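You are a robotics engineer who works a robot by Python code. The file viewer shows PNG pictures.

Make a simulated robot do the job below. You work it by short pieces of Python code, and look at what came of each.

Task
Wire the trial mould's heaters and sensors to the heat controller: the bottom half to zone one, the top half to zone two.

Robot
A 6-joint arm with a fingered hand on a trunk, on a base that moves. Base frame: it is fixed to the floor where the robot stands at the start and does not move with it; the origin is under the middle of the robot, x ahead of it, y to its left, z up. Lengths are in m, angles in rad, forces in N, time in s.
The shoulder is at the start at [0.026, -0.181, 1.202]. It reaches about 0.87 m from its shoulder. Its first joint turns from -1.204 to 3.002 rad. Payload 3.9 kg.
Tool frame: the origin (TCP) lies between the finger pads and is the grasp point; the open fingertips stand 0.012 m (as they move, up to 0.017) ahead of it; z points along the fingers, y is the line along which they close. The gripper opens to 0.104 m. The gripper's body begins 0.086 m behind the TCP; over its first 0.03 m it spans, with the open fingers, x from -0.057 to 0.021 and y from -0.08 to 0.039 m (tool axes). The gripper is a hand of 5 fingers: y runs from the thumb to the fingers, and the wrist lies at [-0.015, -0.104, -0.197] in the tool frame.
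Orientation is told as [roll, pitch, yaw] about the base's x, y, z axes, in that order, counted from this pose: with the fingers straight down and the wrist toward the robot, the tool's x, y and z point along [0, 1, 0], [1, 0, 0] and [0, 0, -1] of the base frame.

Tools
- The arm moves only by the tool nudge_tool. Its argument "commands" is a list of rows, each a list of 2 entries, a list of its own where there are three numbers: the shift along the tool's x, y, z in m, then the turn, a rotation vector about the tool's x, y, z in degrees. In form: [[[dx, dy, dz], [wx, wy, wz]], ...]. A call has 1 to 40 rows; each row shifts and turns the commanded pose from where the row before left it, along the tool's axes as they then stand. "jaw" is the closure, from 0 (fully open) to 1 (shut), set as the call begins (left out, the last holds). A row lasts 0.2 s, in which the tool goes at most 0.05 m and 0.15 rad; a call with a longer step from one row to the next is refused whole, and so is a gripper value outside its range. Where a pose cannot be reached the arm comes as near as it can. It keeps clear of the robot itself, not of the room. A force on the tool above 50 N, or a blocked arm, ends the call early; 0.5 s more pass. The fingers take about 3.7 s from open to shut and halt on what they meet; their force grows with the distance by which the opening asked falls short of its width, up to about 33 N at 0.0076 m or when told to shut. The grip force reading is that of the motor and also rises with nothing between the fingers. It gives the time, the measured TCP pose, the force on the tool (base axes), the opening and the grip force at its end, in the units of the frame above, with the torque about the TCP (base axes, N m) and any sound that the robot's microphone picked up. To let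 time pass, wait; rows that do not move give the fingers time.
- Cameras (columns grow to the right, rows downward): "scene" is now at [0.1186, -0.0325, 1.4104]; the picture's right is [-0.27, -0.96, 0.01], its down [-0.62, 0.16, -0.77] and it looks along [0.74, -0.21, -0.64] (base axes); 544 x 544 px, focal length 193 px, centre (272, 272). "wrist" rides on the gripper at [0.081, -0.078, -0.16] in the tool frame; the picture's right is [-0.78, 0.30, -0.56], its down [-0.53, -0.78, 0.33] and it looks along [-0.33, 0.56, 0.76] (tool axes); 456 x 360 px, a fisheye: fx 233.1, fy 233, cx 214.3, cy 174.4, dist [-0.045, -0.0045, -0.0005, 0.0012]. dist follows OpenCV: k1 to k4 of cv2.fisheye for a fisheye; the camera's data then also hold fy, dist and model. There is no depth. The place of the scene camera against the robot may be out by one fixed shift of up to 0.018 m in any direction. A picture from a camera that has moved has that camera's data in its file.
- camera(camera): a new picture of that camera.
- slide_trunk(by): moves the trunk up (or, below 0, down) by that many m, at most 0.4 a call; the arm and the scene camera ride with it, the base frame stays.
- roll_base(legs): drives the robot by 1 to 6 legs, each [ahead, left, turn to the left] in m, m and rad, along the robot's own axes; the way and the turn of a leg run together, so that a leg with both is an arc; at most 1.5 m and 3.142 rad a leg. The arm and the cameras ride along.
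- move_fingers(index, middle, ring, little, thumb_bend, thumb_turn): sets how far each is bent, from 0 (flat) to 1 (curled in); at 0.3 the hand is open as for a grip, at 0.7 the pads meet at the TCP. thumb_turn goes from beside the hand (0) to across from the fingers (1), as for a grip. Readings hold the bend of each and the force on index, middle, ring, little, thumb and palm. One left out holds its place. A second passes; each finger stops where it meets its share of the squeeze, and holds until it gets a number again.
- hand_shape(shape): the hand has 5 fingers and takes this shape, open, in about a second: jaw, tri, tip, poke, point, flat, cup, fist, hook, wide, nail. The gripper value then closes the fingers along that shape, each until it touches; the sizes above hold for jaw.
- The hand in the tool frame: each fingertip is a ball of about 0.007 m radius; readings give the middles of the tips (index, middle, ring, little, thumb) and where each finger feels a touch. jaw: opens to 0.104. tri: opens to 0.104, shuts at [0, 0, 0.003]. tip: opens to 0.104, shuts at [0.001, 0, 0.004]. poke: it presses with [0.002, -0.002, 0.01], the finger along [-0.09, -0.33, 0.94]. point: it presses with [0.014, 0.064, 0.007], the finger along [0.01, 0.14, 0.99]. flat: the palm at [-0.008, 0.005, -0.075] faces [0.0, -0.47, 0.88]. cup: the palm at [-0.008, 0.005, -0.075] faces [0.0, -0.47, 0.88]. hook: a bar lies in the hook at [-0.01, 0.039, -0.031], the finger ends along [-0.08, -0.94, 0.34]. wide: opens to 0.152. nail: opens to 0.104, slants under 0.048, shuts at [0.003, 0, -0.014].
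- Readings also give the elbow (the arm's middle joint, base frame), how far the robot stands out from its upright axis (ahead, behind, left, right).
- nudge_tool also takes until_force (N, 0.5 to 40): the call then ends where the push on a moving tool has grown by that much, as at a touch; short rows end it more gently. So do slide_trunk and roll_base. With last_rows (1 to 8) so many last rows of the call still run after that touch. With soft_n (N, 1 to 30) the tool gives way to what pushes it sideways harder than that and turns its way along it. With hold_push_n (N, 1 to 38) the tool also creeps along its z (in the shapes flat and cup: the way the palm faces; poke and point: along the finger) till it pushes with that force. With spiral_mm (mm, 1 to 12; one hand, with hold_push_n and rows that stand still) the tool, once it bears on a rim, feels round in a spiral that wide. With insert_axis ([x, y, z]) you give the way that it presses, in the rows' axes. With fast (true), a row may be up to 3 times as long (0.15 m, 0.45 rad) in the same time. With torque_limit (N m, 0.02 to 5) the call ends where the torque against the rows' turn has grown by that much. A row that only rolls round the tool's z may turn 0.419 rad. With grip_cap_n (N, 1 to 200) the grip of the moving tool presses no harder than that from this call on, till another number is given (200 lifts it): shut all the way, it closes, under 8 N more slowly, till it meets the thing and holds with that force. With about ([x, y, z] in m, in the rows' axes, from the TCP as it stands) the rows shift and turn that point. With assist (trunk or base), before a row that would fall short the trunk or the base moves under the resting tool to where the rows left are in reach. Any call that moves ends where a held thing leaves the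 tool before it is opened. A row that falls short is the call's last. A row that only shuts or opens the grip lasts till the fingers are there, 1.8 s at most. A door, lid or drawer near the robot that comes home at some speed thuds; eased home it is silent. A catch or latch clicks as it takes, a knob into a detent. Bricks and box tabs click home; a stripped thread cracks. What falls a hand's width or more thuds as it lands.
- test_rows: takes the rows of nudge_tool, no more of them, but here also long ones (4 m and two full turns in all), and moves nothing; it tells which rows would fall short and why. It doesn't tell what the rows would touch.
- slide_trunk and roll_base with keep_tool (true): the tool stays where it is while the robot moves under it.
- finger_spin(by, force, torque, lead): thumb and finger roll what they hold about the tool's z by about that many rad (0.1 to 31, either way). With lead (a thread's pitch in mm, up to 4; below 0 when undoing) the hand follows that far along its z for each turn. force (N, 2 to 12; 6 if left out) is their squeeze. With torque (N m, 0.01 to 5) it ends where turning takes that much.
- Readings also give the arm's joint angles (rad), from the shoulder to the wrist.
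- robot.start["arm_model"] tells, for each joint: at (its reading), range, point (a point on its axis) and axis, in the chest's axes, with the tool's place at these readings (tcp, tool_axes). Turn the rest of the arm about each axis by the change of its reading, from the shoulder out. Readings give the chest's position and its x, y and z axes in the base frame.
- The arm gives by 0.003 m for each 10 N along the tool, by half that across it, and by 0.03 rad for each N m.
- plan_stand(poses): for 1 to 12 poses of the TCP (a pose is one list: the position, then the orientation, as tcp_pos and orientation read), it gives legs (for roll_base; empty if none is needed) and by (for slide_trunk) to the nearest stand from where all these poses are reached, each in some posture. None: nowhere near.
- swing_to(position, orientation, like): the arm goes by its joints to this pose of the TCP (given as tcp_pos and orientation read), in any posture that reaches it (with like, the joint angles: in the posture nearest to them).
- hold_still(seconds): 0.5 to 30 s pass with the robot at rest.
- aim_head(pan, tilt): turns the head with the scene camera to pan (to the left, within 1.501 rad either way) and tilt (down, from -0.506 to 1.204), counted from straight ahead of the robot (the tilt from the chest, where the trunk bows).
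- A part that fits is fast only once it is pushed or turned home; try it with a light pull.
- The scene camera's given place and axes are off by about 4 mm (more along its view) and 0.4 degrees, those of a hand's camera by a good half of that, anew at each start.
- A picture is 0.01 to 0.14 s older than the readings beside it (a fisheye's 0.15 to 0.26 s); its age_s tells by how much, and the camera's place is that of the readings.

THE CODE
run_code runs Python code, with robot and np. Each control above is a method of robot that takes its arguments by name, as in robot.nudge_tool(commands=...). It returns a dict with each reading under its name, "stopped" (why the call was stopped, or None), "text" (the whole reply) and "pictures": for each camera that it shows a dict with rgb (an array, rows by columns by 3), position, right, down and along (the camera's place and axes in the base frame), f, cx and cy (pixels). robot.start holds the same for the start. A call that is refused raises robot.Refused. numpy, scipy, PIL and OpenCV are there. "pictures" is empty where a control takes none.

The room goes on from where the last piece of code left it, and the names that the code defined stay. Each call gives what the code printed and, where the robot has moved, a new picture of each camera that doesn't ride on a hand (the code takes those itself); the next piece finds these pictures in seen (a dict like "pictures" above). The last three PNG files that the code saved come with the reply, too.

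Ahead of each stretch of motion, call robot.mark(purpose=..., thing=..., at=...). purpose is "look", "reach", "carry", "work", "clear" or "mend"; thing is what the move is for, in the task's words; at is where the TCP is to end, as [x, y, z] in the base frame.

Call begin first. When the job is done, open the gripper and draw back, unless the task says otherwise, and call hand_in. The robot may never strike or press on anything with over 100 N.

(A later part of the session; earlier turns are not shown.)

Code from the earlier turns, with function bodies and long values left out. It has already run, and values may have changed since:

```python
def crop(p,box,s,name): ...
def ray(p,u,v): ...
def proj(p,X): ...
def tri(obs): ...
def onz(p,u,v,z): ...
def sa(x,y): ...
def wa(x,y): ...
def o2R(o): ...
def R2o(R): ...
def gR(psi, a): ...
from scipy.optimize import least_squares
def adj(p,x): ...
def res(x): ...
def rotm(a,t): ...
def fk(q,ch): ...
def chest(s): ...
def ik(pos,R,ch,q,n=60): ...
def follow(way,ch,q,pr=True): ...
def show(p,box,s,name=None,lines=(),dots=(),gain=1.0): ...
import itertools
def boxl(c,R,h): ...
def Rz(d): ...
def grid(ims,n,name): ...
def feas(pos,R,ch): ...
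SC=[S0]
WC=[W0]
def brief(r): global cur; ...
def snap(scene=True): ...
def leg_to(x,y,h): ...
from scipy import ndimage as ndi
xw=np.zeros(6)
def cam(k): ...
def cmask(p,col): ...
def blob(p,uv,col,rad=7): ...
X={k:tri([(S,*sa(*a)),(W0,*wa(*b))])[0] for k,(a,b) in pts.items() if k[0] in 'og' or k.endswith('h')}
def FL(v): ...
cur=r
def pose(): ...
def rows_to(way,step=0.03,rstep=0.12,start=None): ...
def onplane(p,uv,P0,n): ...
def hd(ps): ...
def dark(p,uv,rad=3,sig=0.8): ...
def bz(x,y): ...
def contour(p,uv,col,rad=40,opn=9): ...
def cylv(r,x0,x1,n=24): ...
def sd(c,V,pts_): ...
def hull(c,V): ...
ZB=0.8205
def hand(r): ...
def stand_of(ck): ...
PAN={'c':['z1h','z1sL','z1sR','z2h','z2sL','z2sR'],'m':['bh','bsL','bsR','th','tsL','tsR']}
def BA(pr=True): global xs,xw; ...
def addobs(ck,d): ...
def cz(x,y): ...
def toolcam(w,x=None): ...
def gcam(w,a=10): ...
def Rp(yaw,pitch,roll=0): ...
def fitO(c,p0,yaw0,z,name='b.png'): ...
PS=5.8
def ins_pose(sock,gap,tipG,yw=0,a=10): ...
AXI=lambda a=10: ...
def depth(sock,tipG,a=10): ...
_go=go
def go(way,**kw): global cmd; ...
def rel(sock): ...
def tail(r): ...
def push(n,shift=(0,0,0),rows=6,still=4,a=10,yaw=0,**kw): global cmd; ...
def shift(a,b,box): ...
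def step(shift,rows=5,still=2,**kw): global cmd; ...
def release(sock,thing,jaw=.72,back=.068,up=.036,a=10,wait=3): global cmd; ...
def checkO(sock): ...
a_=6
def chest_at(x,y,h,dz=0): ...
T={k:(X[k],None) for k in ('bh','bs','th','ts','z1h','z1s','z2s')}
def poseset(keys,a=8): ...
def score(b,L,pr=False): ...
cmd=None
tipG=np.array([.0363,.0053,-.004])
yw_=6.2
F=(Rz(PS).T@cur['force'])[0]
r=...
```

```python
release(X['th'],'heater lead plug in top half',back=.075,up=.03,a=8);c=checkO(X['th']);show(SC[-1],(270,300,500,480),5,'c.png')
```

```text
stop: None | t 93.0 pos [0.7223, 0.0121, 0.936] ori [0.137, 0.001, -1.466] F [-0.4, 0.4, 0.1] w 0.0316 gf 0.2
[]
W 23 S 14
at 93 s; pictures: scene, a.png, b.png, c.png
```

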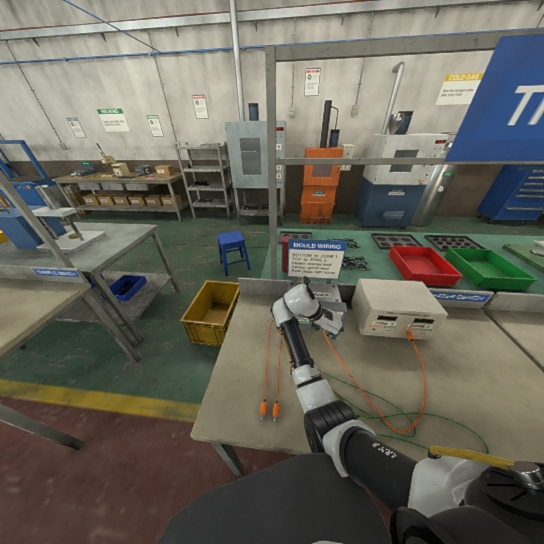

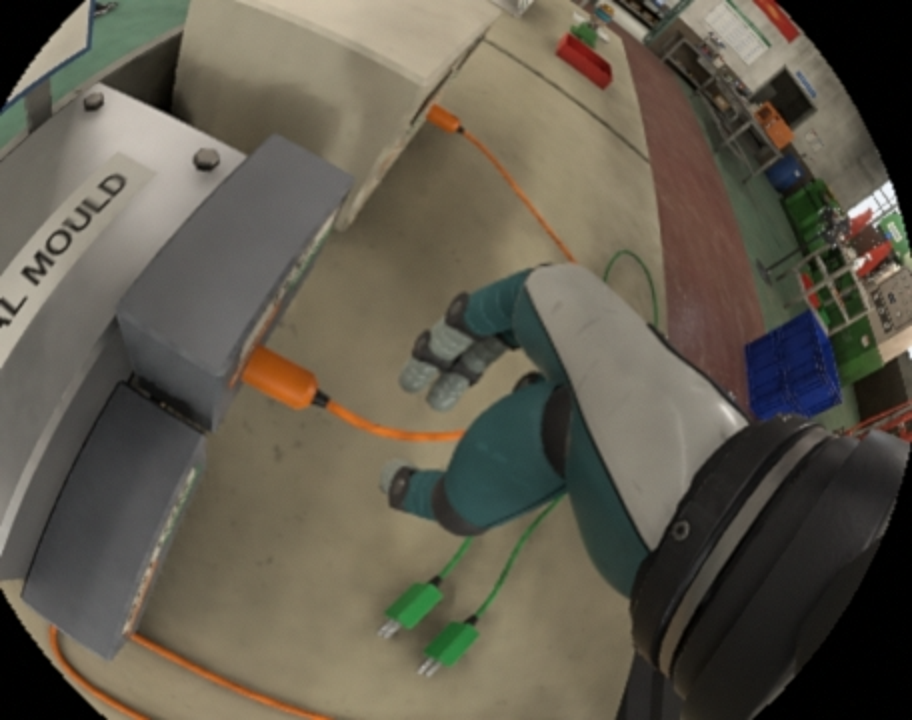

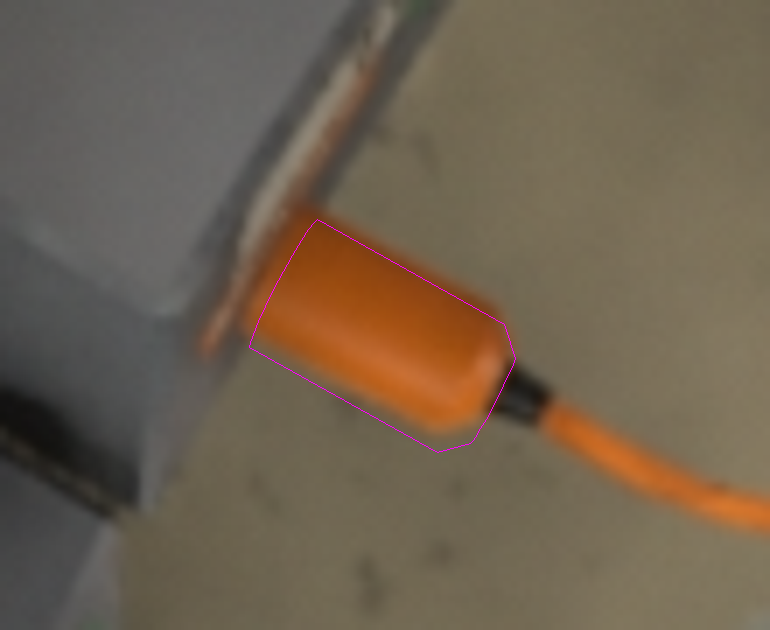

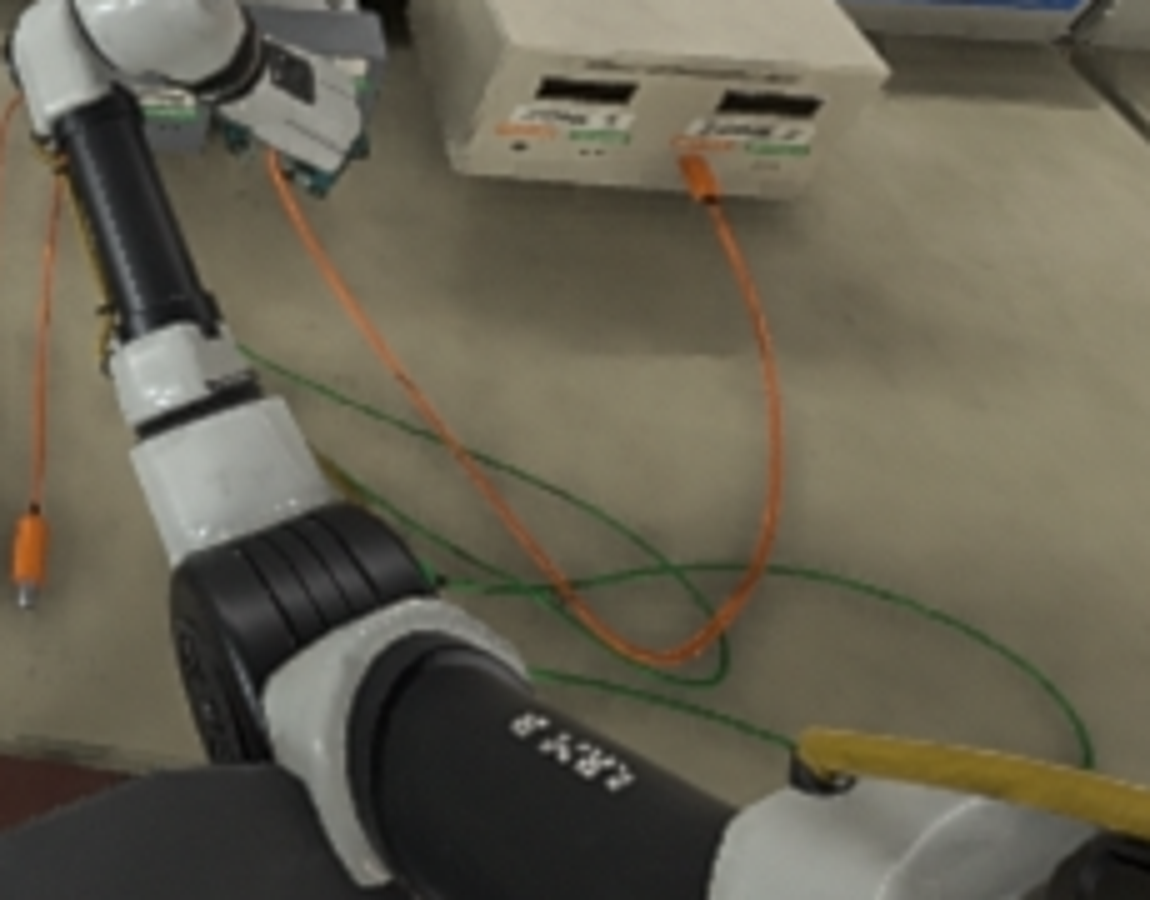

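```python
BV=np.array(list(itertools.product((-1,1),repeat=3)))*.5
for k,views in (('g1a',(20,23,2,0)),('g1b',(20,23,2,0)),('g2a',(20,4,2,0)),('g2b',(2,0,1))):
    cs=[(cam(('W',i)),contour(cam(('W',i)),proj(cam(('W',i)),X[k]),'g',opn=11)) for i in views]
    f=lambda x:np.concatenate([sd(c,np.r_[x[:2],ZB+x[5]/2]+(BV*x[3:6])@Rz(x[2]).T,q+x[7+2*j:9+2*j])-x[6] for j,(c,q) in enumerate(cs)]+[x[7:]*.5])
    s=least_squares(f,np.r_[X[k][:2],T[k][1],.03,.012,.022,0.3,np.zeros(2*len(cs))],loss='soft_l1',f_scale=.4,x_scale=[.001]*2+[3]+[.001]*3+[1]*(1+2*len(cs)));print(k,s.x,np.median(abs(s.fun)))
    T[k]=(np.r_[s.x[:2],.831],s.x[2])
c=cam(('W',23));P,_=fitO(c,X['th']-.016*hd(PS),PS,X['th'][2],None);print(Rz(PS).T@(P-X['th']))
show(WC[23],(180,280,250,345),14,'a.png');show(WC[20],(220,260,330,360),9,'b.png')
ch=chest(cur)
for k in ('g1a','g1b','g2a','g2b'):
    for dx in (-.017,.017):
        pos=T[k][0]+dx*hd(T[k][1]-90);way=[([.66,-.06,.93],gR(50,8)),(pos+[0,0,.03],gR(T[k][1],6)),(pos,gR(T[k][1],6))]
        f=feas(pos,gR(T[k][1],6),ch);print(k,dx,f and f[0].round(2),robot.test_rows(commands=rows_to(way))['text'].split('\n')[0][:120])
```

```text
g1a [ 0.6453  0.0704 67.8183  0.0316  0.0119  0.0241 -0.5899 -0.0924 -0.8852  1.0118  0.9238  0.3919  0.4204  0.8488 -0.5883] 0.21287247370239015
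g1b [ 0.6081  0.0849 68.3211  0.0314  0.0125  0.0231 -0.5449  0.0931 -0.5324  1.2525  0.4991  0.3835  0.6564  0.8176 -0.3782] 0.18014106837790678
g2a [ 0.5052 -0.0739 95.3693  0.0286  0.011   0.0207  0.1703  0.1863  0.7072  1.3206 -1.2426 -0.6111  0.2576  0.0165  0.1432] 0.14148022105703717
g2b [ 0.4664 -0.0781 96.8977  0.0283  0.0101  0.0232  0.195  -0.2766  0.2108  0.3976 -0.2473 -0.3711  0.1851] 0.13385192966348952
plug [0.7887 0.0153 0.9037] 6.6 res 0.23
[-0.0127 -0.0016  0.    ]
g1a -0.017 [-0.08 -0.25  0.    1.74 -0.69 -1.16  0.94] would fall short: row 9, 10, 11, 12, 13 (row 9: the arm would meet the robot's body; short by 0.007 m and 0.017 rad; ano
g1a 0.017 [-0.02 -0.16  0.    1.69 -0.6  -1.19  0.96] would fall short: row 10, 11, 12, 13 (row 10: the arm would meet the robot's body; short by 0.028 m and 0.07 rad; no cle
g1b -0.017 [-0.16 -0.37  0.    1.79 -0.79 -1.1   0.92] would fall short: row 9, 10, 11, 12, 13 (row 9: the arm would meet the robot's body; short by 0.018 m and 0.035 rad; ano
g1b 0.017 [-0.09 -0.27  0.    1.75 -0.7  -1.15  0.93] would fall short: row 9, 10, 11, 12, 13 (row 9: the arm would meet the robot's body; short by 0.008 m and 0.017 rad; ano
g2a -0.017 [-0.81  0.24  0.    2.24 -0.17 -0.83  0.74] every row is in reach
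g2a 0.017 [-0.71  0.31  0.    2.2  -0.11 -0.88  0.75] every row is in reach
g2b -0.017 [-0.93  0.18  0.    2.27 -0.2  -0.74  0.69] every row is in reach
g2b 0.017 [-0.83  0.25  0.    2.24 -0.15 -0.81  0.72] every row is in reach
at 93 s; pictures: scene, a.png, b.png
```

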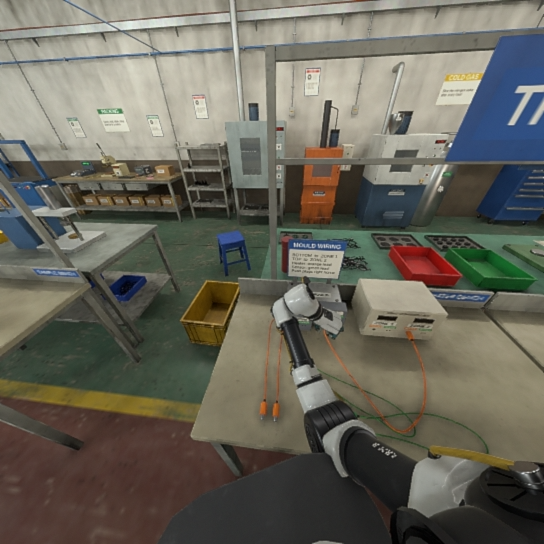

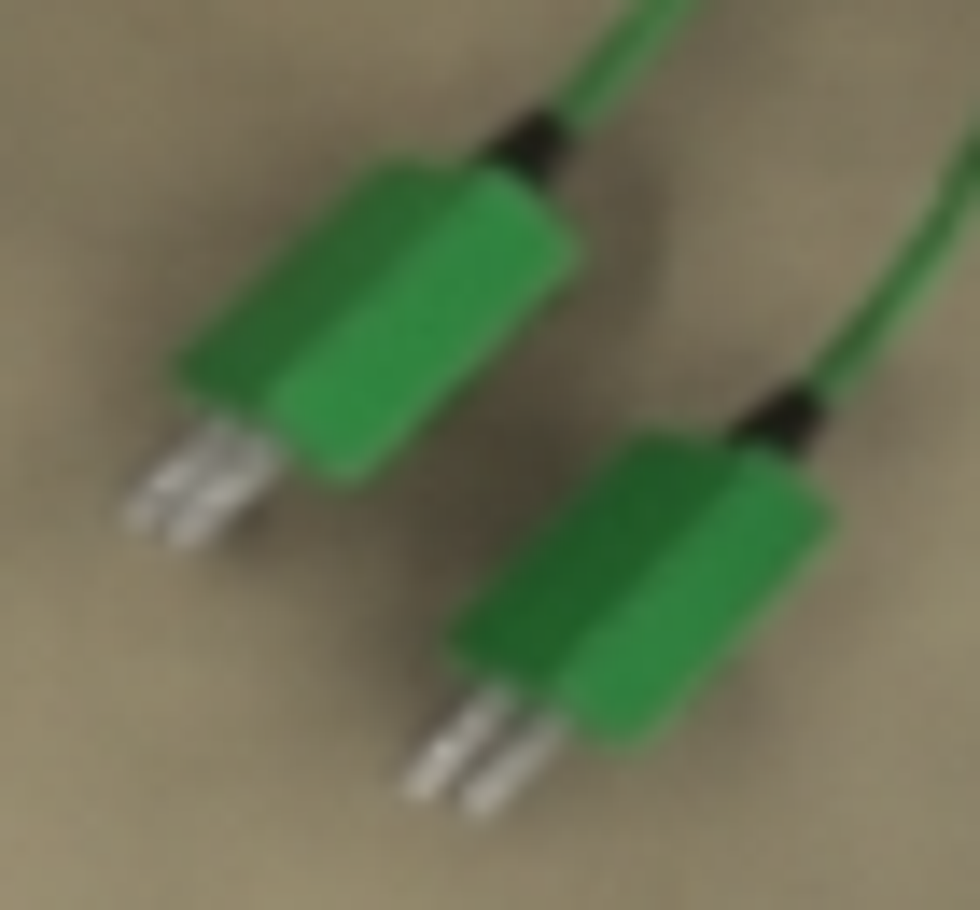

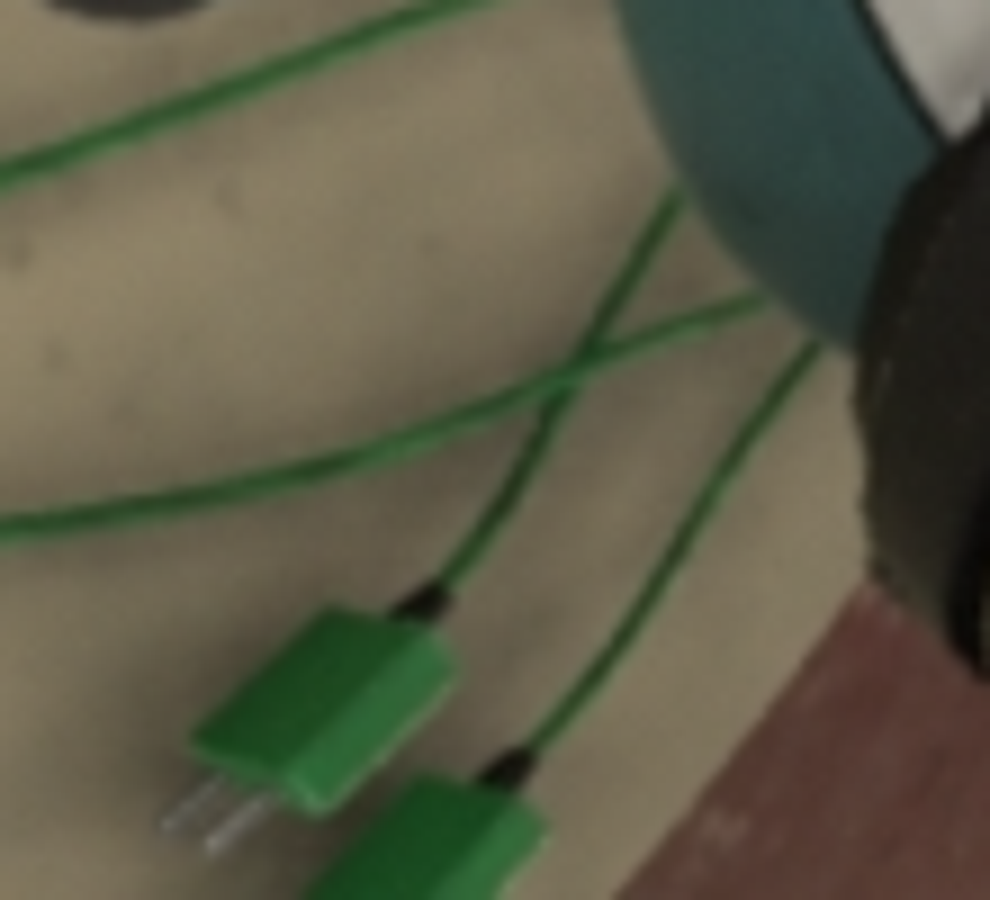

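```python
GS=np.array([.0305,.023,.011])
def fitG(c,p0,yaw0,z,edge,name='b.png',roll=0):
    q=contour(c,proj(c,np.r_[p0[:2],z]),'g',opn=15);best=None;Rr=Rp(0,0,90 if edge else roll);V=(BV*GS)@Rr.T
    for dy in (0,.002,-.002):
        f=lambda x:sd(c,np.r_[x[:2],z]+V@Rz(x[2]).T,q)
        s=least_squares(f,np.r_[np.array(p0[:2])+dy*hd(yaw0+90)[:2],yaw0],loss='cauchy',f_scale=.4,x_scale=[.001]*2+[3])
        if best is None or s.cost<best.cost:best=s
    x=best.x;P=np.r_[x[:2],z]
    if name:drawG(c,P,Rz(x[2])@Rr,name)
    print('plug',P,round(x[2],1),'res %.2f'%np.median(abs(best.fun)));return P,x[2]
def drawG(c,P,R,name):
    u,v=proj(c,P);L=boxl(P,R,GS/2)
    for s in(-1,1):L+=hull(c,P+(cylv(.002,.015,.027,8)+[0,s*.00555,0])@R.T)
    b=(u-45,v-40,u+40,v+40);grid([show(c,b,7,lines=L),show(c,b,7,gain=1.3)],2,name)
P,yw=T['g2b'];a_=4
robot.mark(purpose='reach',thing='green sensor lead plug',at=FL(P))
g=P-.0085*hd(yw-90)-.0005*hd(yw)
r=go([([.62,-.05,.925],gR(55,8)),(np.r_[g[:2],.868],gR(yw,a_))],test=True,jaw=.655)
w=snap();c=cam(('W',len(WC)-1));show(c,(0,0,456,360),2,'a.png');P,yw=fitG(c,P,yw,.832,True)
```

```text
TEST: would fall short: row 6, 7, 8, 9, 10, 11, 12, 13, 14, 15 (row 6: the arm would meet the robot's body; short by 0.015 m and 0.105 rad; another posture of the arm reaches the last pose; with assist the robot looks for a place from which the rows are in reach)
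fingertips at the last pose, as now bent (base frame): [[0.48, -0.069, 0.861], [0.482, -0.085, 0.86], [0.456, -0.11, 0.919], [0.456, -0.121, 0.924], [0.437, -0.083, 0.862]]
Traceback (most recent call last):
  File "code60", line 19, in <module>
    r=go([([.62,-.05,.925],gR(55,8)),(np.r_[g[:2],.868],gR(yw,a_))],test=True,jaw=.655)
  File "code37", line 6, in go
    r=_go(way,**kw)
  File "code26", line 8, in go
    if not tr.startswith('every row is in reach'): print('TEST:',tr); raise Exception('rows fall short')
                                                                      ^^^^^^^^^^^^^^^^^^^^^^^^^^^^^^^^^^
Exception: rows fall short
at 93 s; pictures: scene
```

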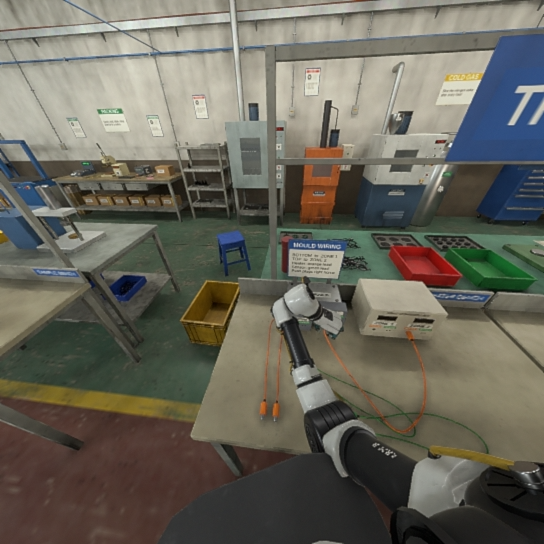

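```python
def tst(way,step=.03):
    rows=rows_to(way,step,start=cmd);s=robot.test_rows(commands=rows)['text'].split('\n')[0];return len(rows),s[:150]
for via in ([([.62,-.05,.925],gR(55,8))],[([.66,-.06,.92],gR(55,8))],[([.67,-.06,.92],gR(60,8)),([.58,-.09,.89],gR(90,6))]):
  for zh in (.868,.858):
    way=via+[(np.r_[g[:2],zh],gR(yw,a_))];print(tst(way))
  follow([('',np.array(p_),R_) for p_,R_ in way],ch,cur['joint angles'])
```

```text
(15, "would fall short: row 6, 7, 8, 9, 10, 11, 12, 13, 14, 15 (row 6: the arm would meet the robot's body; short by 0.015 m and 0.105 rad; another posture ")
(15, "would fall short: row 6, 7, 8, 9, 10, 11, 12, 13, 14, 15 (row 6: the arm would meet the robot's body; short by 0.015 m and 0.105 rad; another posture ")
 [-0.2   0.09  0.    2.18 -0.43 -1.57  1.09] err 0.000 0.000 elbow [ 0.24 -0.12  1.  ]
 [-0.92  0.19  0.    2.36 -0.21 -0.85  0.67] err 0.000 0.000 elbow [ 0.08 -0.25  1.1 ]
(15, 'every row is in reach')
(16, 'every row is in reach')
 [-0.13  0.22  0.    2.08 -0.32 -1.56  1.16] err 0.000 0.000 elbow [ 0.28 -0.14  1.  ]
 [-0.92  0.19  0.    2.36 -0.21 -0.85  0.67] err 0.000 0.000 elbow [ 0.08 -0.25  1.1 ]
(18, 'every row is in reach')
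(18, 'every row is in reach')
 [-0.13  0.27  0.    2.08 -0.24 -1.52  1.11] err 0.000 0.000 elbow [ 0.29 -0.16  1.01]
 [-0.66  0.65  0.    2.28 -0.   -1.06  1.07] err 0.000 0.000 elbow [ 0.23 -0.32  1.1 ]
 [-0.92  0.19  0.    2.36 -0.21 -0.85  0.67] err 0.000 0.000 elbow [ 0.08 -0.25  1.1 ]
at 93 s; pictures: scene
```

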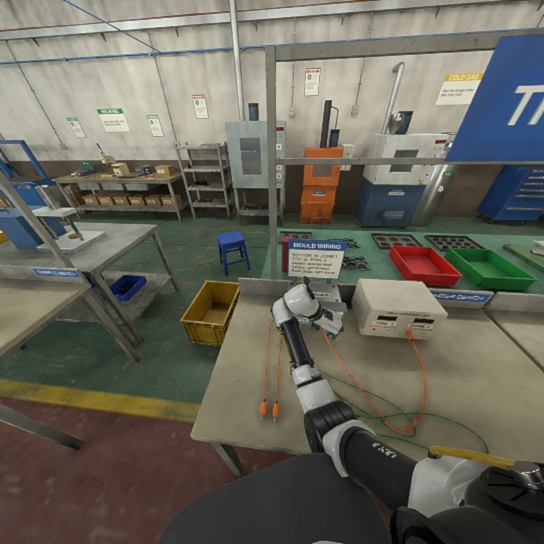

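```python
r=go([([.66,-.06,.922],gR(55,8)),(np.r_[g[:2],.868],gR(yw,a_))],test=True,jaw=.655)
w=snap();c=cam(('W',len(WC)-1));show(c,(0,0,456,360),2,'a.png');P,yw=fitG(c,P,yw,.832,True)
```

```text
stop: None | t 96.5 pos [0.4592, -0.0829, 0.8675] ori [0.072, -0.005, 0.122] F [-0.6, 0.5, -0.3] w 0.036 gf 0.0
rebased by [ 0.0011 -0.0033 -0.0005]
W 24 S 15
plug [ 0.4658 -0.0738  0.832 ] 99.4 res 0.33
at 97 s; pictures: scene, a.png, b.png
```

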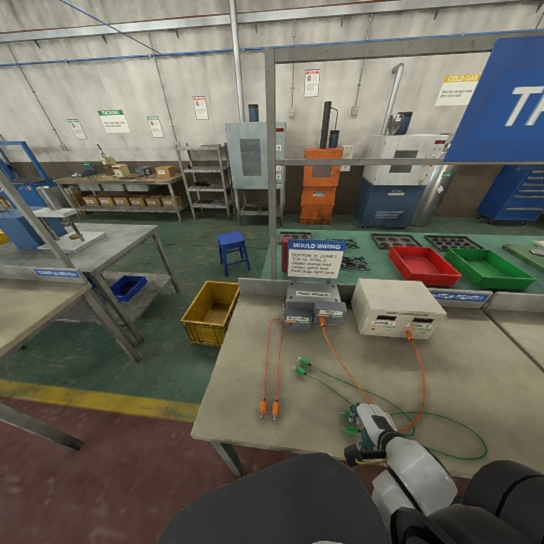

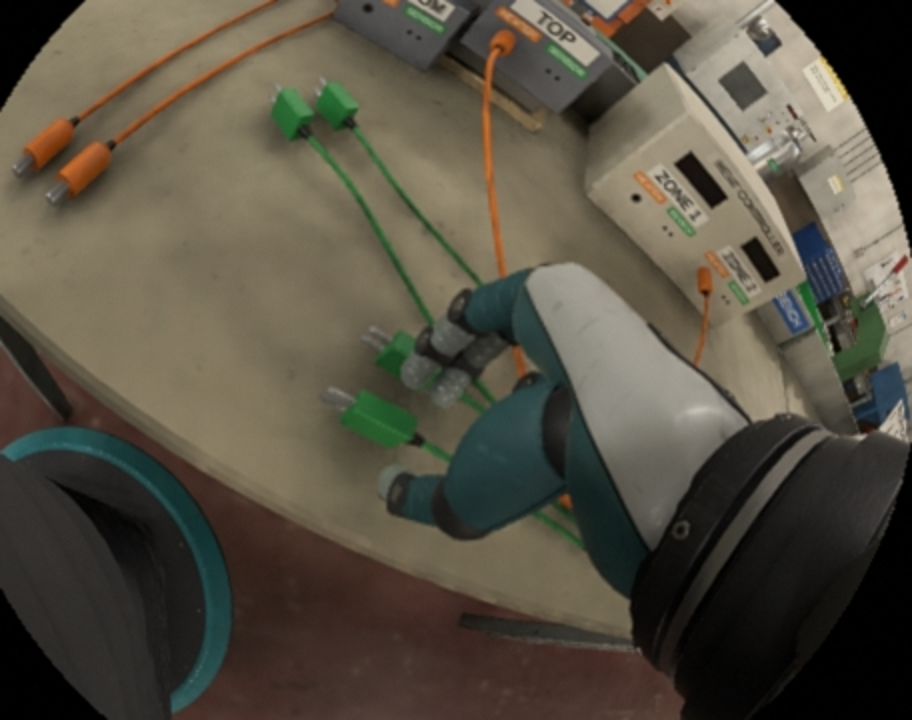

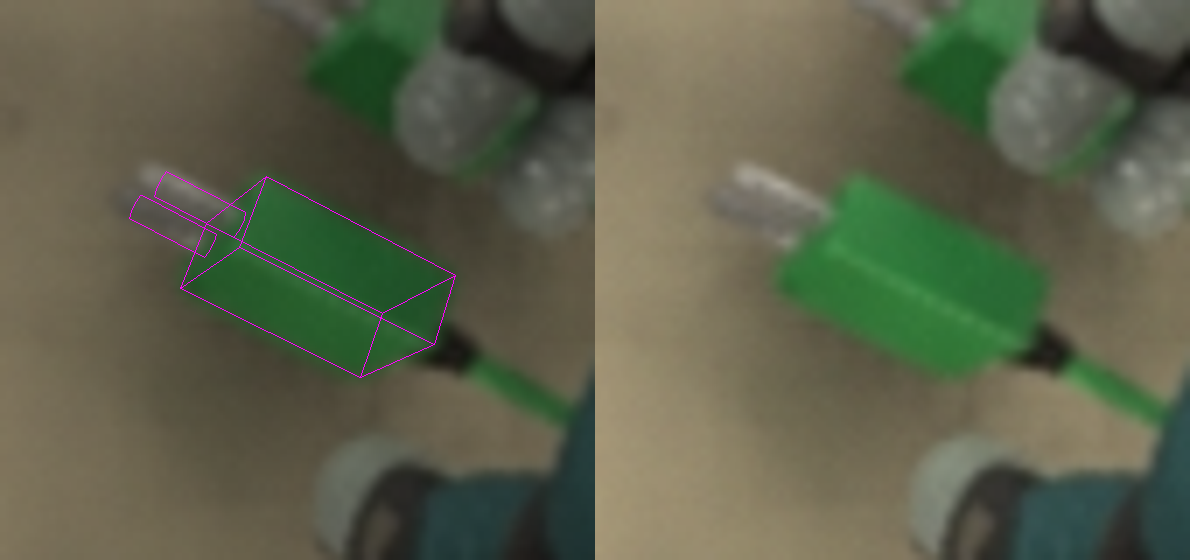

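```python
for i,w_ in enumerate(WC[9:]):
    t,R=np.array(w_['state']['tcp_pos']),o2R(w_['state']['orientation']);print(i+9,((w_['position']-t-R@[.081,-.078,-.16])*1000).round(1),end=' | ')
def wcam(w,ps=None):
    t,R=ps or (np.array(w['state']['tcp_pos']),o2R(w['state']['orientation']));c=toolcam(w)
    c['position']=t+R@c['position']
    for k in('right','down','along'):c[k]=R@c[k]
    return c
P,yw=fitG(wcam(w),P,yw,.832,True,None)
```

```text
9 [ 0.1 -0.1 -0.8] | 10 [-1.6 -0.9  0.2] | 11 [ 0.6 -3.5 -1.3] | 12 [-0.5 -2.7  1.5] | 13 [-0.3 -0.8 -0.9] | 14 [-0.2 -0.9  0.2] | 15 [-0.4 -1.3 -0.1] | 16 [-0.2 -2.5 -1.3] | 17 [-1.2 -0.7 -0.6] | 18 [ 1.4 -1.6 -0.5] | 19 [-0.7 -1.4 -2.4] | 20 [-0.2 -1.4 -2.5] | 21 [-1.7 -0.6 -1.2] | 22 [ 0.5  0.4 -0.2] | 23 [ 1.5 -1.6 -1.2] | 24 [-0.5 -0.8 -0.9] | plug [ 0.4673 -0.0731  0.832 ] 99.1 res 0.41
at 97 s; pictures: none, as the robot has not moved
```

```python
def layflat(P,yw,side,thing):
    # side -1: fingers roll it toward the thumb; +1: thumb rolls it toward the fingers
    e=hd(yw-90)*side;R=gR(yw,a_);g=np.r_[(P+.0085*e-.0005*hd(yw))[:2],ZB+.0225]
    robot.mark(purpose='work',thing=thing,at=FL(g+.017*e+[0,0,.005]))
    r=go([(g,R,.007),(g+.004*e,R,.003),(g+.017*e+[0,0,.005],R,.003)],test=True,extra=1);tail(r)
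    w=snap(False);return fitG(wcam(w),P+.017*e,yw,ZB+.0055,False)
P,yw=layflat(P,yw,-1,'green sensor lead plug, laid flat')
```

```text
stop: None | t 99.8 pos [0.4413, -0.0752, 0.8451] ori [0.071, 0.005, 0.157] F [-0.9, -0.2, 0.1] w 0.0369 gf 0.0
rebased by [-0.0009  0.0024 -0.0029]
[]
W 25 S 15
plug [ 0.4517 -0.0793  0.826 ] 96.9 res 1.51
at 100 s; pictures: scene, b.png
```

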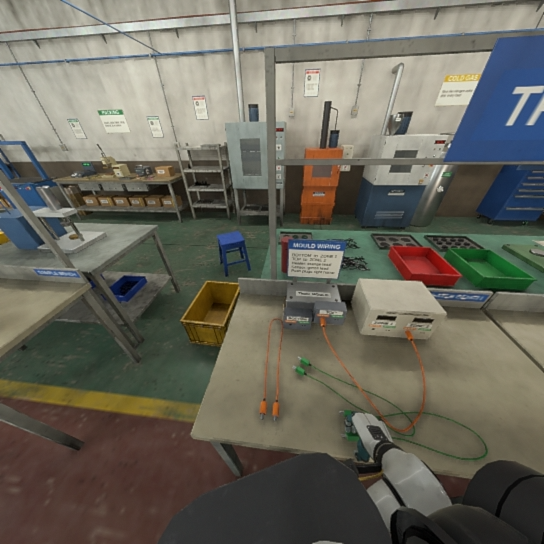

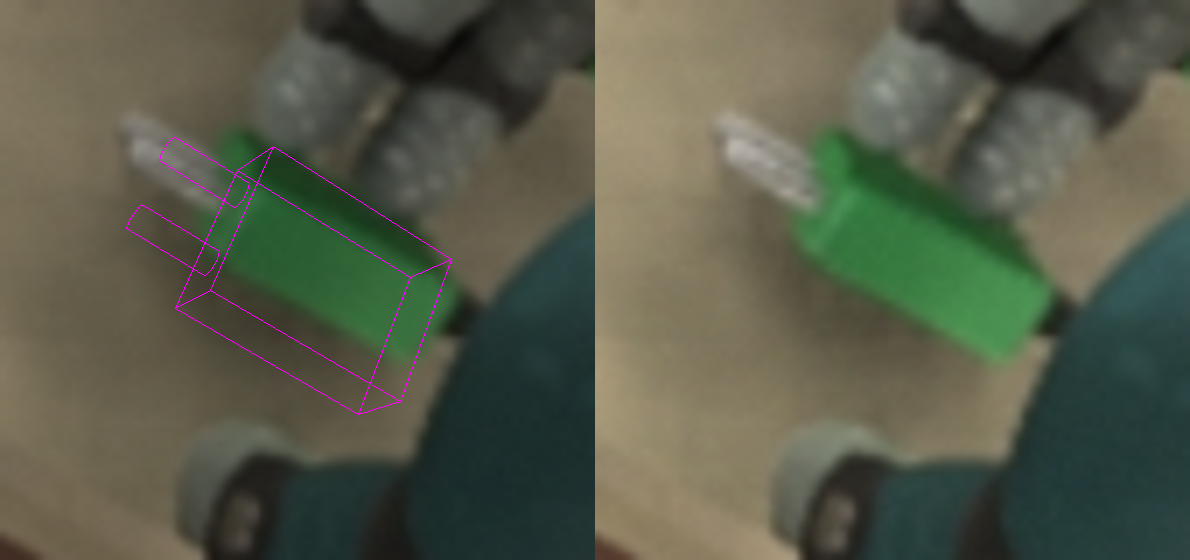

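```python
t,R=cmd
r=go([(t-.006*hd(99-90)+[0,0,.001],R,.002)],extra=2);tail(r);hand(r)
w=snap(False);P,yw=fitG(wcam(w),[.449,-.077],98,ZB+.0055,False)
```

```text
stop: None | t 101.4 pos [0.4369, -0.0767, 0.8456] ori [0.071, 0.005, 0.157] F [0.3, -0.8, 0.6] w 0.0369 gf 0.1
['mean force: [-0.24, 0.11, 0.54]']
ff [0.1, 0.0, 0.0, 0.0, 0.0, 0.0] tips [[0.0088, 0.0248, 0.0039], [-0.0086, 0.0252, 0.004], [0.0002, -0.0267, 0.0025]] touch None T [-0.02, 0.01, 0.02] None
W 26 S 15
plug [ 0.4438 -0.0769  0.826 ] 100.2 res 0.22
at 101 s; pictures: scene, b.png
```

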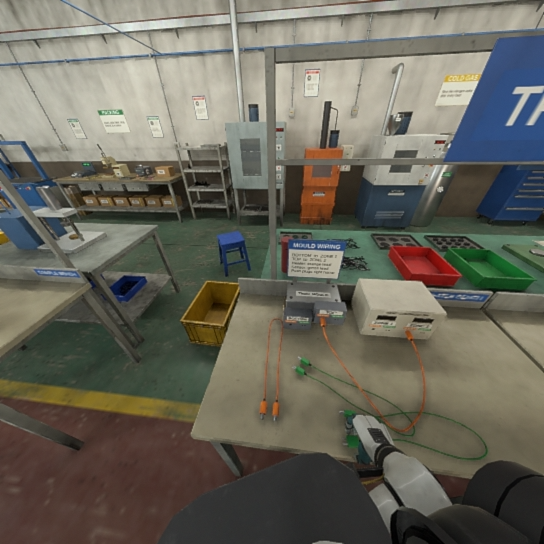

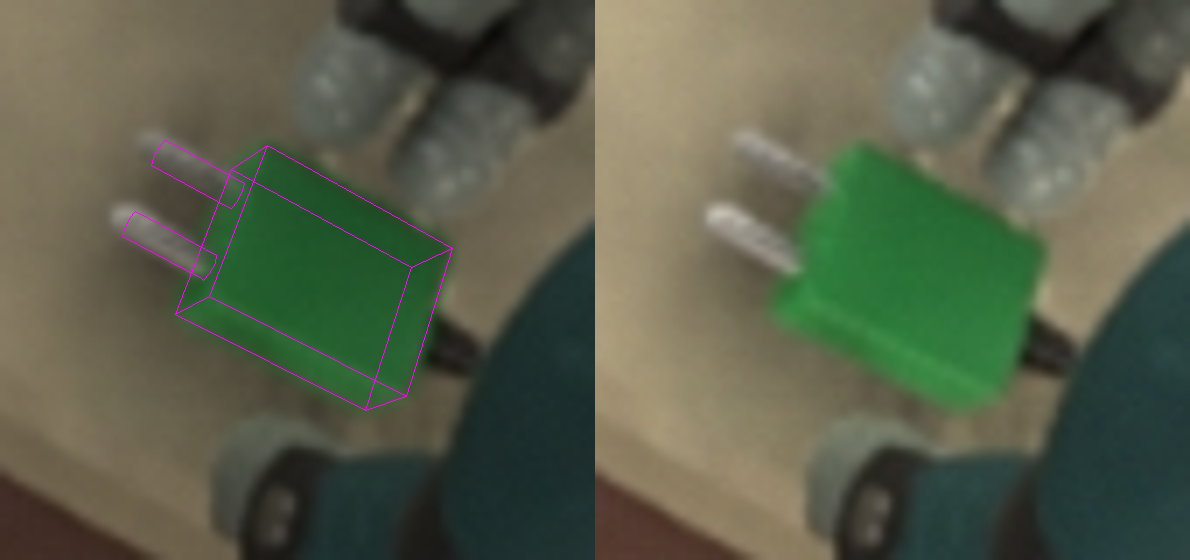

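```python
def drawG(c,P,R,name):
    u,v=proj(c,P);L=boxl(P,R,GS/2)
    for s in(-1,1):L+=hull(c,P+(cylv(.002,.015,.029,8)+[0,s*.00555,0])@R.T)
    b=(u-45,v-40,u+40,v+40);grid([show(c,b,7,lines=L),show(c,b,7,gain=1.3)],2,name)
def pick(P,yw,thing,back=.003,cap=20,down=.0005):
    Rg=gR(yw,a_);g=P-back*hd(yw);robot.mark(purpose='reach',thing=thing,at=FL(np.r_[g[:2],.832]))
    r=go([(np.r_[g[:2],.843],Rg,.005),(np.r_[g[:2],.836],Rg,.004),(np.r_[g[:2],.824],Rg,.001)],until_force=3,test=True);hand(r)
    assert r['tcp_pos'][2]<.836
    t,R=pose()
    r=_go([(t-[0,0,down],R)],extra=5,jaw=1.0,grip_cap_n=cap);hand(r)
pick(P,yw,'green sensor lead plug')
w=snap(False);P,yw=fitG(gcam(w,a_),[.003,0],0,-.0065,False)
```

```text
stop: stopped in row 11: the force on the tool changed by as much as was asked; the commanded pose now lies on the row's line, as far along as the tool got | t 104.2 pos [0.4452, -0.0815, 0.8328] ori [0.066, -0.008, 0.175] F [-0.1, -0.3, 0.1] w 0.0374 gf 0.1
ff [0.0, 0.8, 0.0, 0.0, 0.0, 0.1] tips [[0.0088, 0.0248, 0.0039], [-0.0086, 0.0252, 0.004], [0.0002, -0.0267, 0.0025]] touch [None, [-0.0138, 0.0233, 0.0113], None, None, None] T [0.01, -0.04, 0.02] None
stop: None | t 106.5 pos [0.4453, -0.0807, 0.8321] ori [0.066, -0.008, 0.175] F [1.0, 0.1, 1.1] w 0.0201 gf 19.9
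ff [9.7, 11.1, 0.1, 0.0, 19.1, 0.1] tips [[0.0084, 0.0158, 0.0036], [-0.0085, 0.0152, 0.0029], [0.0001, -0.0181, 0.0021]] touch [[0.0093, 0.0118, 0.0035], [-0.0095, 0.0123, 0.0038], None, None, [-0.0001, -0.0129, 0.003]] T [-0.04, -0.04, -0.01] None
W 27 S 15
plug [ 0.0029  0.0011 -0.0065] 1.2 res 0.47
at 107 s; pictures: scene, b.png
```

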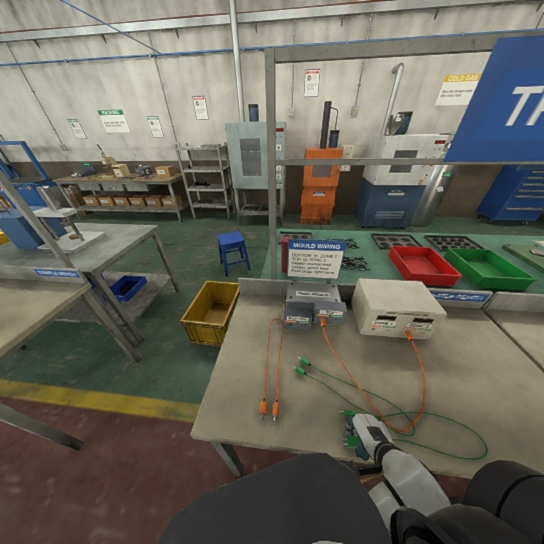

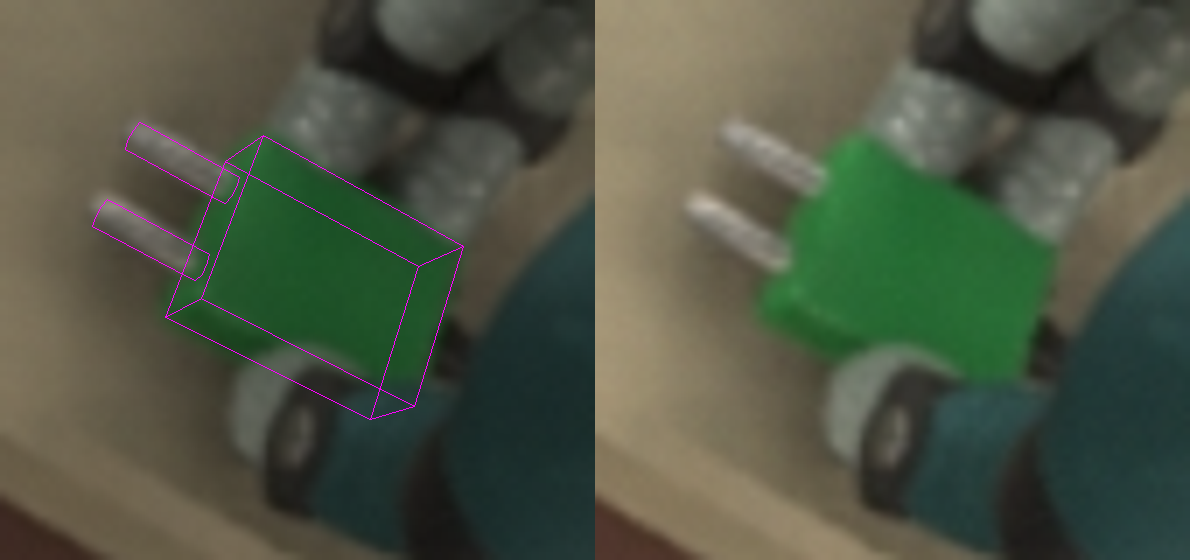

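```python
for k in ('bs','ts','z1s','z2s'):X[k]=(X[k+'L']+X[k+'R'])/2
tipG=P+.0295*hd(yw);tipG0=tipG.copy()
robot.mark(purpose='carry',thing='sensor lead plug to top half',at=FL(ins_pose(X['ts'],.01,tipG,0,a_)[0]))
r=go([([.452,-.081,.865],gR(99,a_),.008),([.55,-.08,.90],gR(82,a_)),([.67,-.07,.918],gR(50,a_)),ins_pose(X['ts'],.08,tipG,0,a_)],test=True);hand(r)
w=snap();c=cam(('W',len(WC)-1));show(c,(40,60,300,290),4,'a.png',dots=[X[k] for k in PAN['m']]);P,yw=fitG(gcam(w,a_),P,yw,-.0065,False)
```

```text
stop: None | t 112.0 pos [0.6962, -0.0489, 0.9084] ori [0.062, 0.001, -1.465] F [0.5, -0.1, 0.3] w 0.0201 gf 20.2
rebased by [ 0.0009  0.0017 -0.0017]
ff [9.5, 9.2, 0.0, 0.0, 18.7, 0.0] tips [[0.0084, 0.0158, 0.0036], [-0.0085, 0.0152, 0.0029], [-0.001, -0.0179, 0.0029]] touch [[0.0091, 0.0109, 0.0031], [-0.0089, 0.0121, 0.0035], None, None, [-0.0001, -0.0129, 0.0015]] T [-0.03, 0.0, 0.01] None
W 28 S 16
plug [ 0.0027  0.001  -0.0065] 0.9 res 0.46
at 112 s; pictures: scene, a.png, b.png
```

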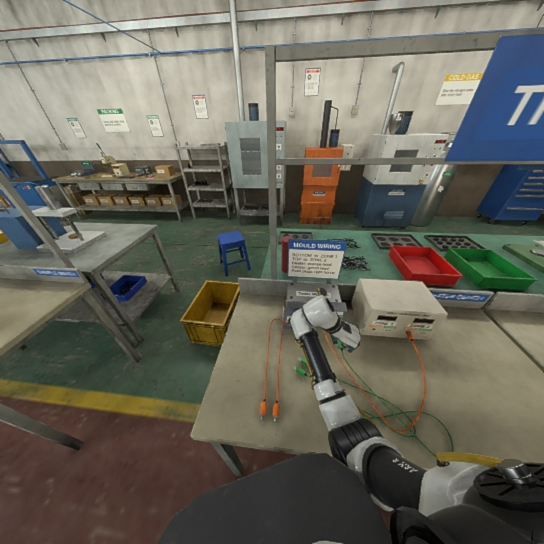

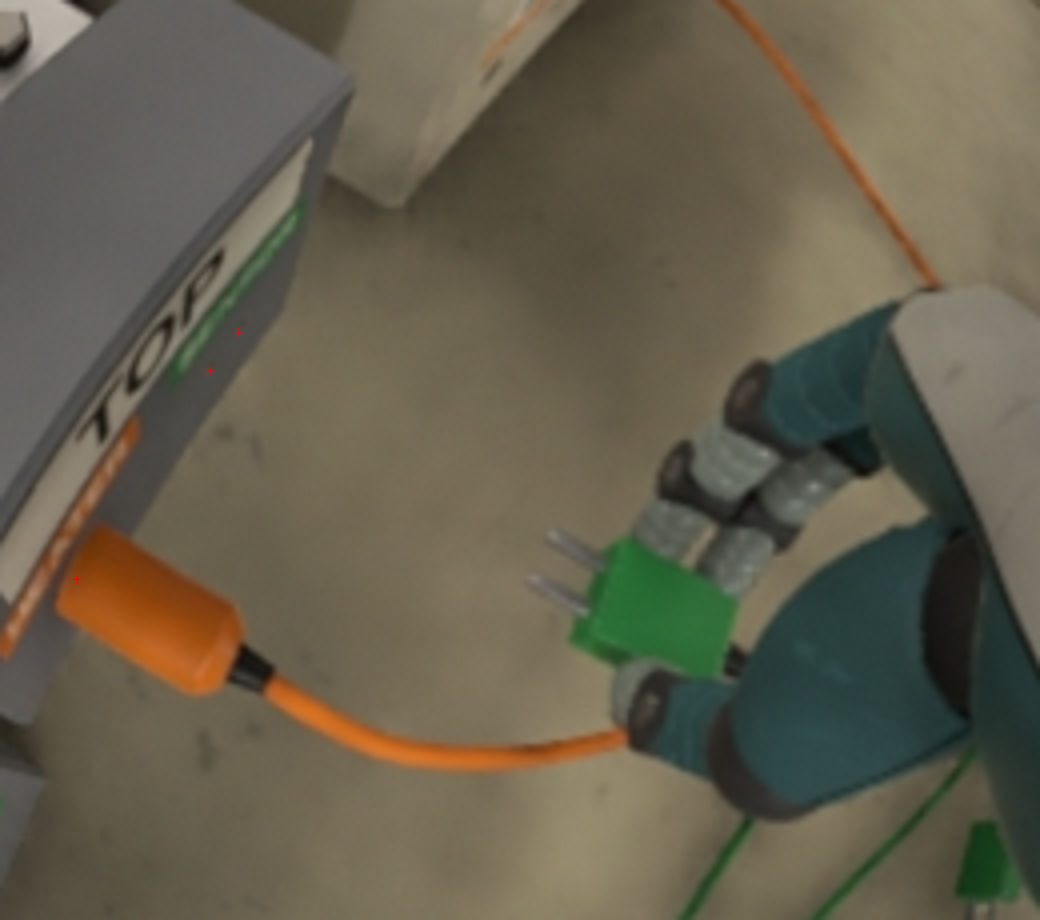

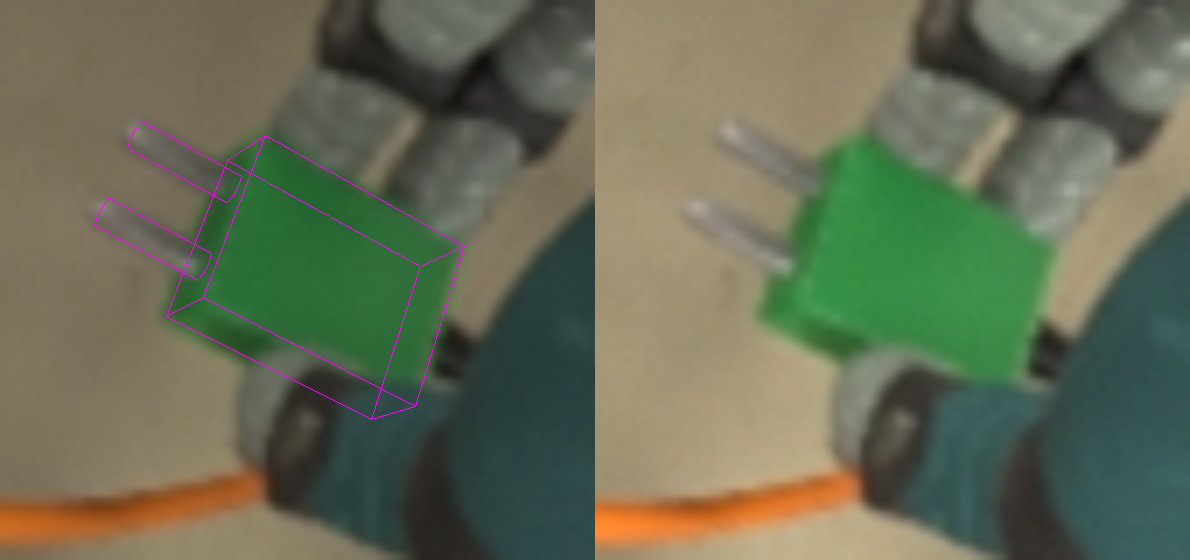

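```python
def holes(k,w,name='c.png'):
    c=adj(w,xw);out=[];D=[]
    g=np.asarray(w['rgb']).astype(float).mean(2);s=ndi.gaussian_filter(g,.8)-ndi.median_filter(g,7)
    uv=np.array([proj(c,X[k+e]+d*hd(PS+90)) for e in('LR' if k[-1]=='s' else ['']) for d in ((-.0012,0,.0012) if k[-1]=='s' else (-.003,0,.003))])
    best=min((ndi.map_coordinates(s,(uv+[du,dv]).T[::-1],order=1).sum(),du,dv) for du in np.arange(-3,3.1,.2) for dv in np.arange(-3,3.1,.2))
    m=uv.mean(0)+best[1:]
    for cc in (c,wcam(w)):
        Q=onz(cc,*m,X[k][2]);out.append(Q);print('offset mm',(Rz(PS).T@(Q-X[k])*1000).round(1))
    b=(m[0]-20,m[1]-20,m[0]+20,m[1]+20);grid([show(c,b,12,dots=[out[0]],gain=1.8),show(c,b,12,gain=1.8)],2,name)
    return np.mean(out,0)
sk=holes('ts',w);tipG=P+.0295*hd(yw);yw_=yw
robot.mark(purpose='work',thing='sensor lead plug into top half',at=FL(ins_pose(sk,-.014,tipG,yw_,a_)[0]))
r=go([ins_pose(sk,.02,tipG,yw_,a_)+(.015,),ins_pose(sk,.005,tipG,yw_,a_)+(.006,)],test=True);depth(sk,tipG,a_)
r=go([ins_pose(sk,.003,tipG,yw_,a_)+(.002,),ins_pose(sk,-.016,tipG,yw_,a_)+(.0012,)],until_force=6);depth(sk,tipG,a_);hand(r);tail(r)
```

```text
offset mm [ 3.5 -0.4  0. ]
offset mm [4.2 0.6 0. ]
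stop: None | t 114.1 pos [0.7747, -0.0411, 0.9097] ori [0.076, -0.004, -1.485] F [0.9, -0.6, -0.5] w 0.0201 gf 20.6
tip rel socket (in,left,up) mm [-4.   0.6 -0.2] F [ 0.8 -0.7 -0.5] []
stop: stopped in row 10: the force on the tool changed by as much as was asked; the commanded pose now lies on the row's line, as far along as the tool got | t 116.5 pos [0.7808, -0.0425, 0.911] ori [0.068, 0.0, -1.489] F [0.3, -0.7, 0.5] w 0.0201 gf 19.9
tip rel socket (in,left,up) mm [ 1.9 -1.5  0.8] F [ 0.2 -0.7  0.5] []
ff [9.8, 10.5, 0.0, 0.0, 18.5, 0.1] tips [[0.0084, 0.0158, 0.0036], [-0.008, 0.0157, 0.003], [-0.001, -0.0179, 0.0029]] touch [[0.0093, 0.0119, 0.0037], [-0.0081, 0.012, 0.0025], None, None, [0.0001, -0.0136, 0.0021]] T [-0.04, 0.01, -0.05] None
["stopped in row 10: the force on the tool changed by as much as was asked; the commanded pose now lies on the row's line, as far along as the tool got"]
at 117 s; pictures: scene, c.png
```

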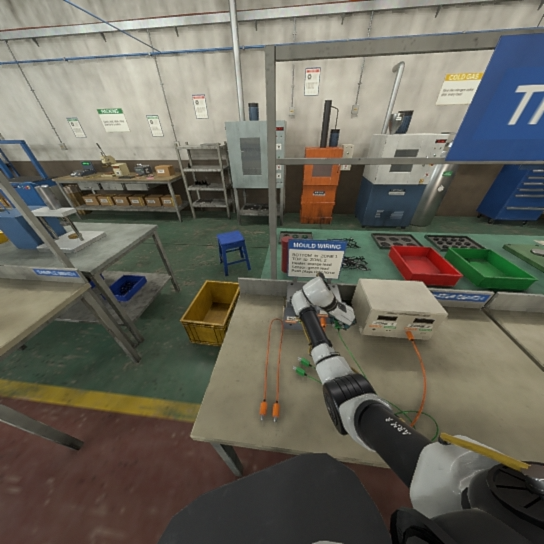

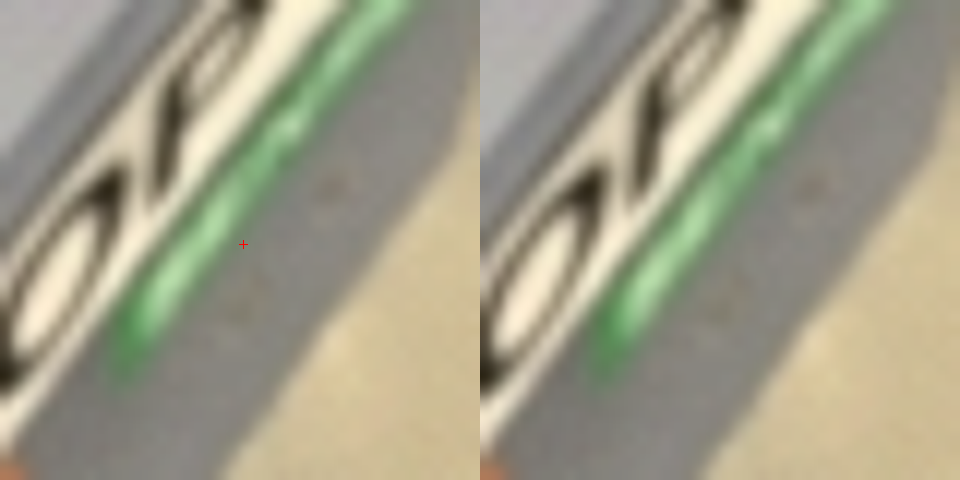

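```python
sk=X['ts']+Rz(PS)@[.0015,-.0016,0]
t,R=pose()
r=go([(t+Rz(PS)@[.02,.002,0],R,.0015)],until_force=16,jaw=1.0,grip_cap_n=24);depth(sk,tipG,a_);hand(r);tail(r)
```

```text
stop: stopped in row 14: the force on the tool changed by as much as was asked; the commanded pose now lies on the row's line, as far along as the tool got | t 120.0 pos [0.7916, -0.0408, 0.9105] ori [0.064, -0.008, -1.492] F [-5.8, -3.8, 3.1] w 0.0194 gf 24.2
tip rel socket (in,left,up) mm [15.1  0.6  0.2] F [-6.2 -3.2  3.1] []
ff [12.6, 12.1, 0.0, 0.1, 21.8, 0.1] tips [[0.0084, 0.0161, 0.0039], [-0.0094, 0.0174, 0.0025], [-0.0015, -0.0171, 0.002]] touch [[0.0075, 0.0125, 0.0038], [-0.0101, 0.012, 0.0031], None, None, [-0.0026, -0.0129, 0.0016]] T [-0.03, -0.01, -0.05] None
['heard: snap', "stopped in row 14: the force on the tool changed by as much as was asked; the commanded pose now lies on the row's line, as far along as the tool got"]
at 120 s; pictures: scene
```

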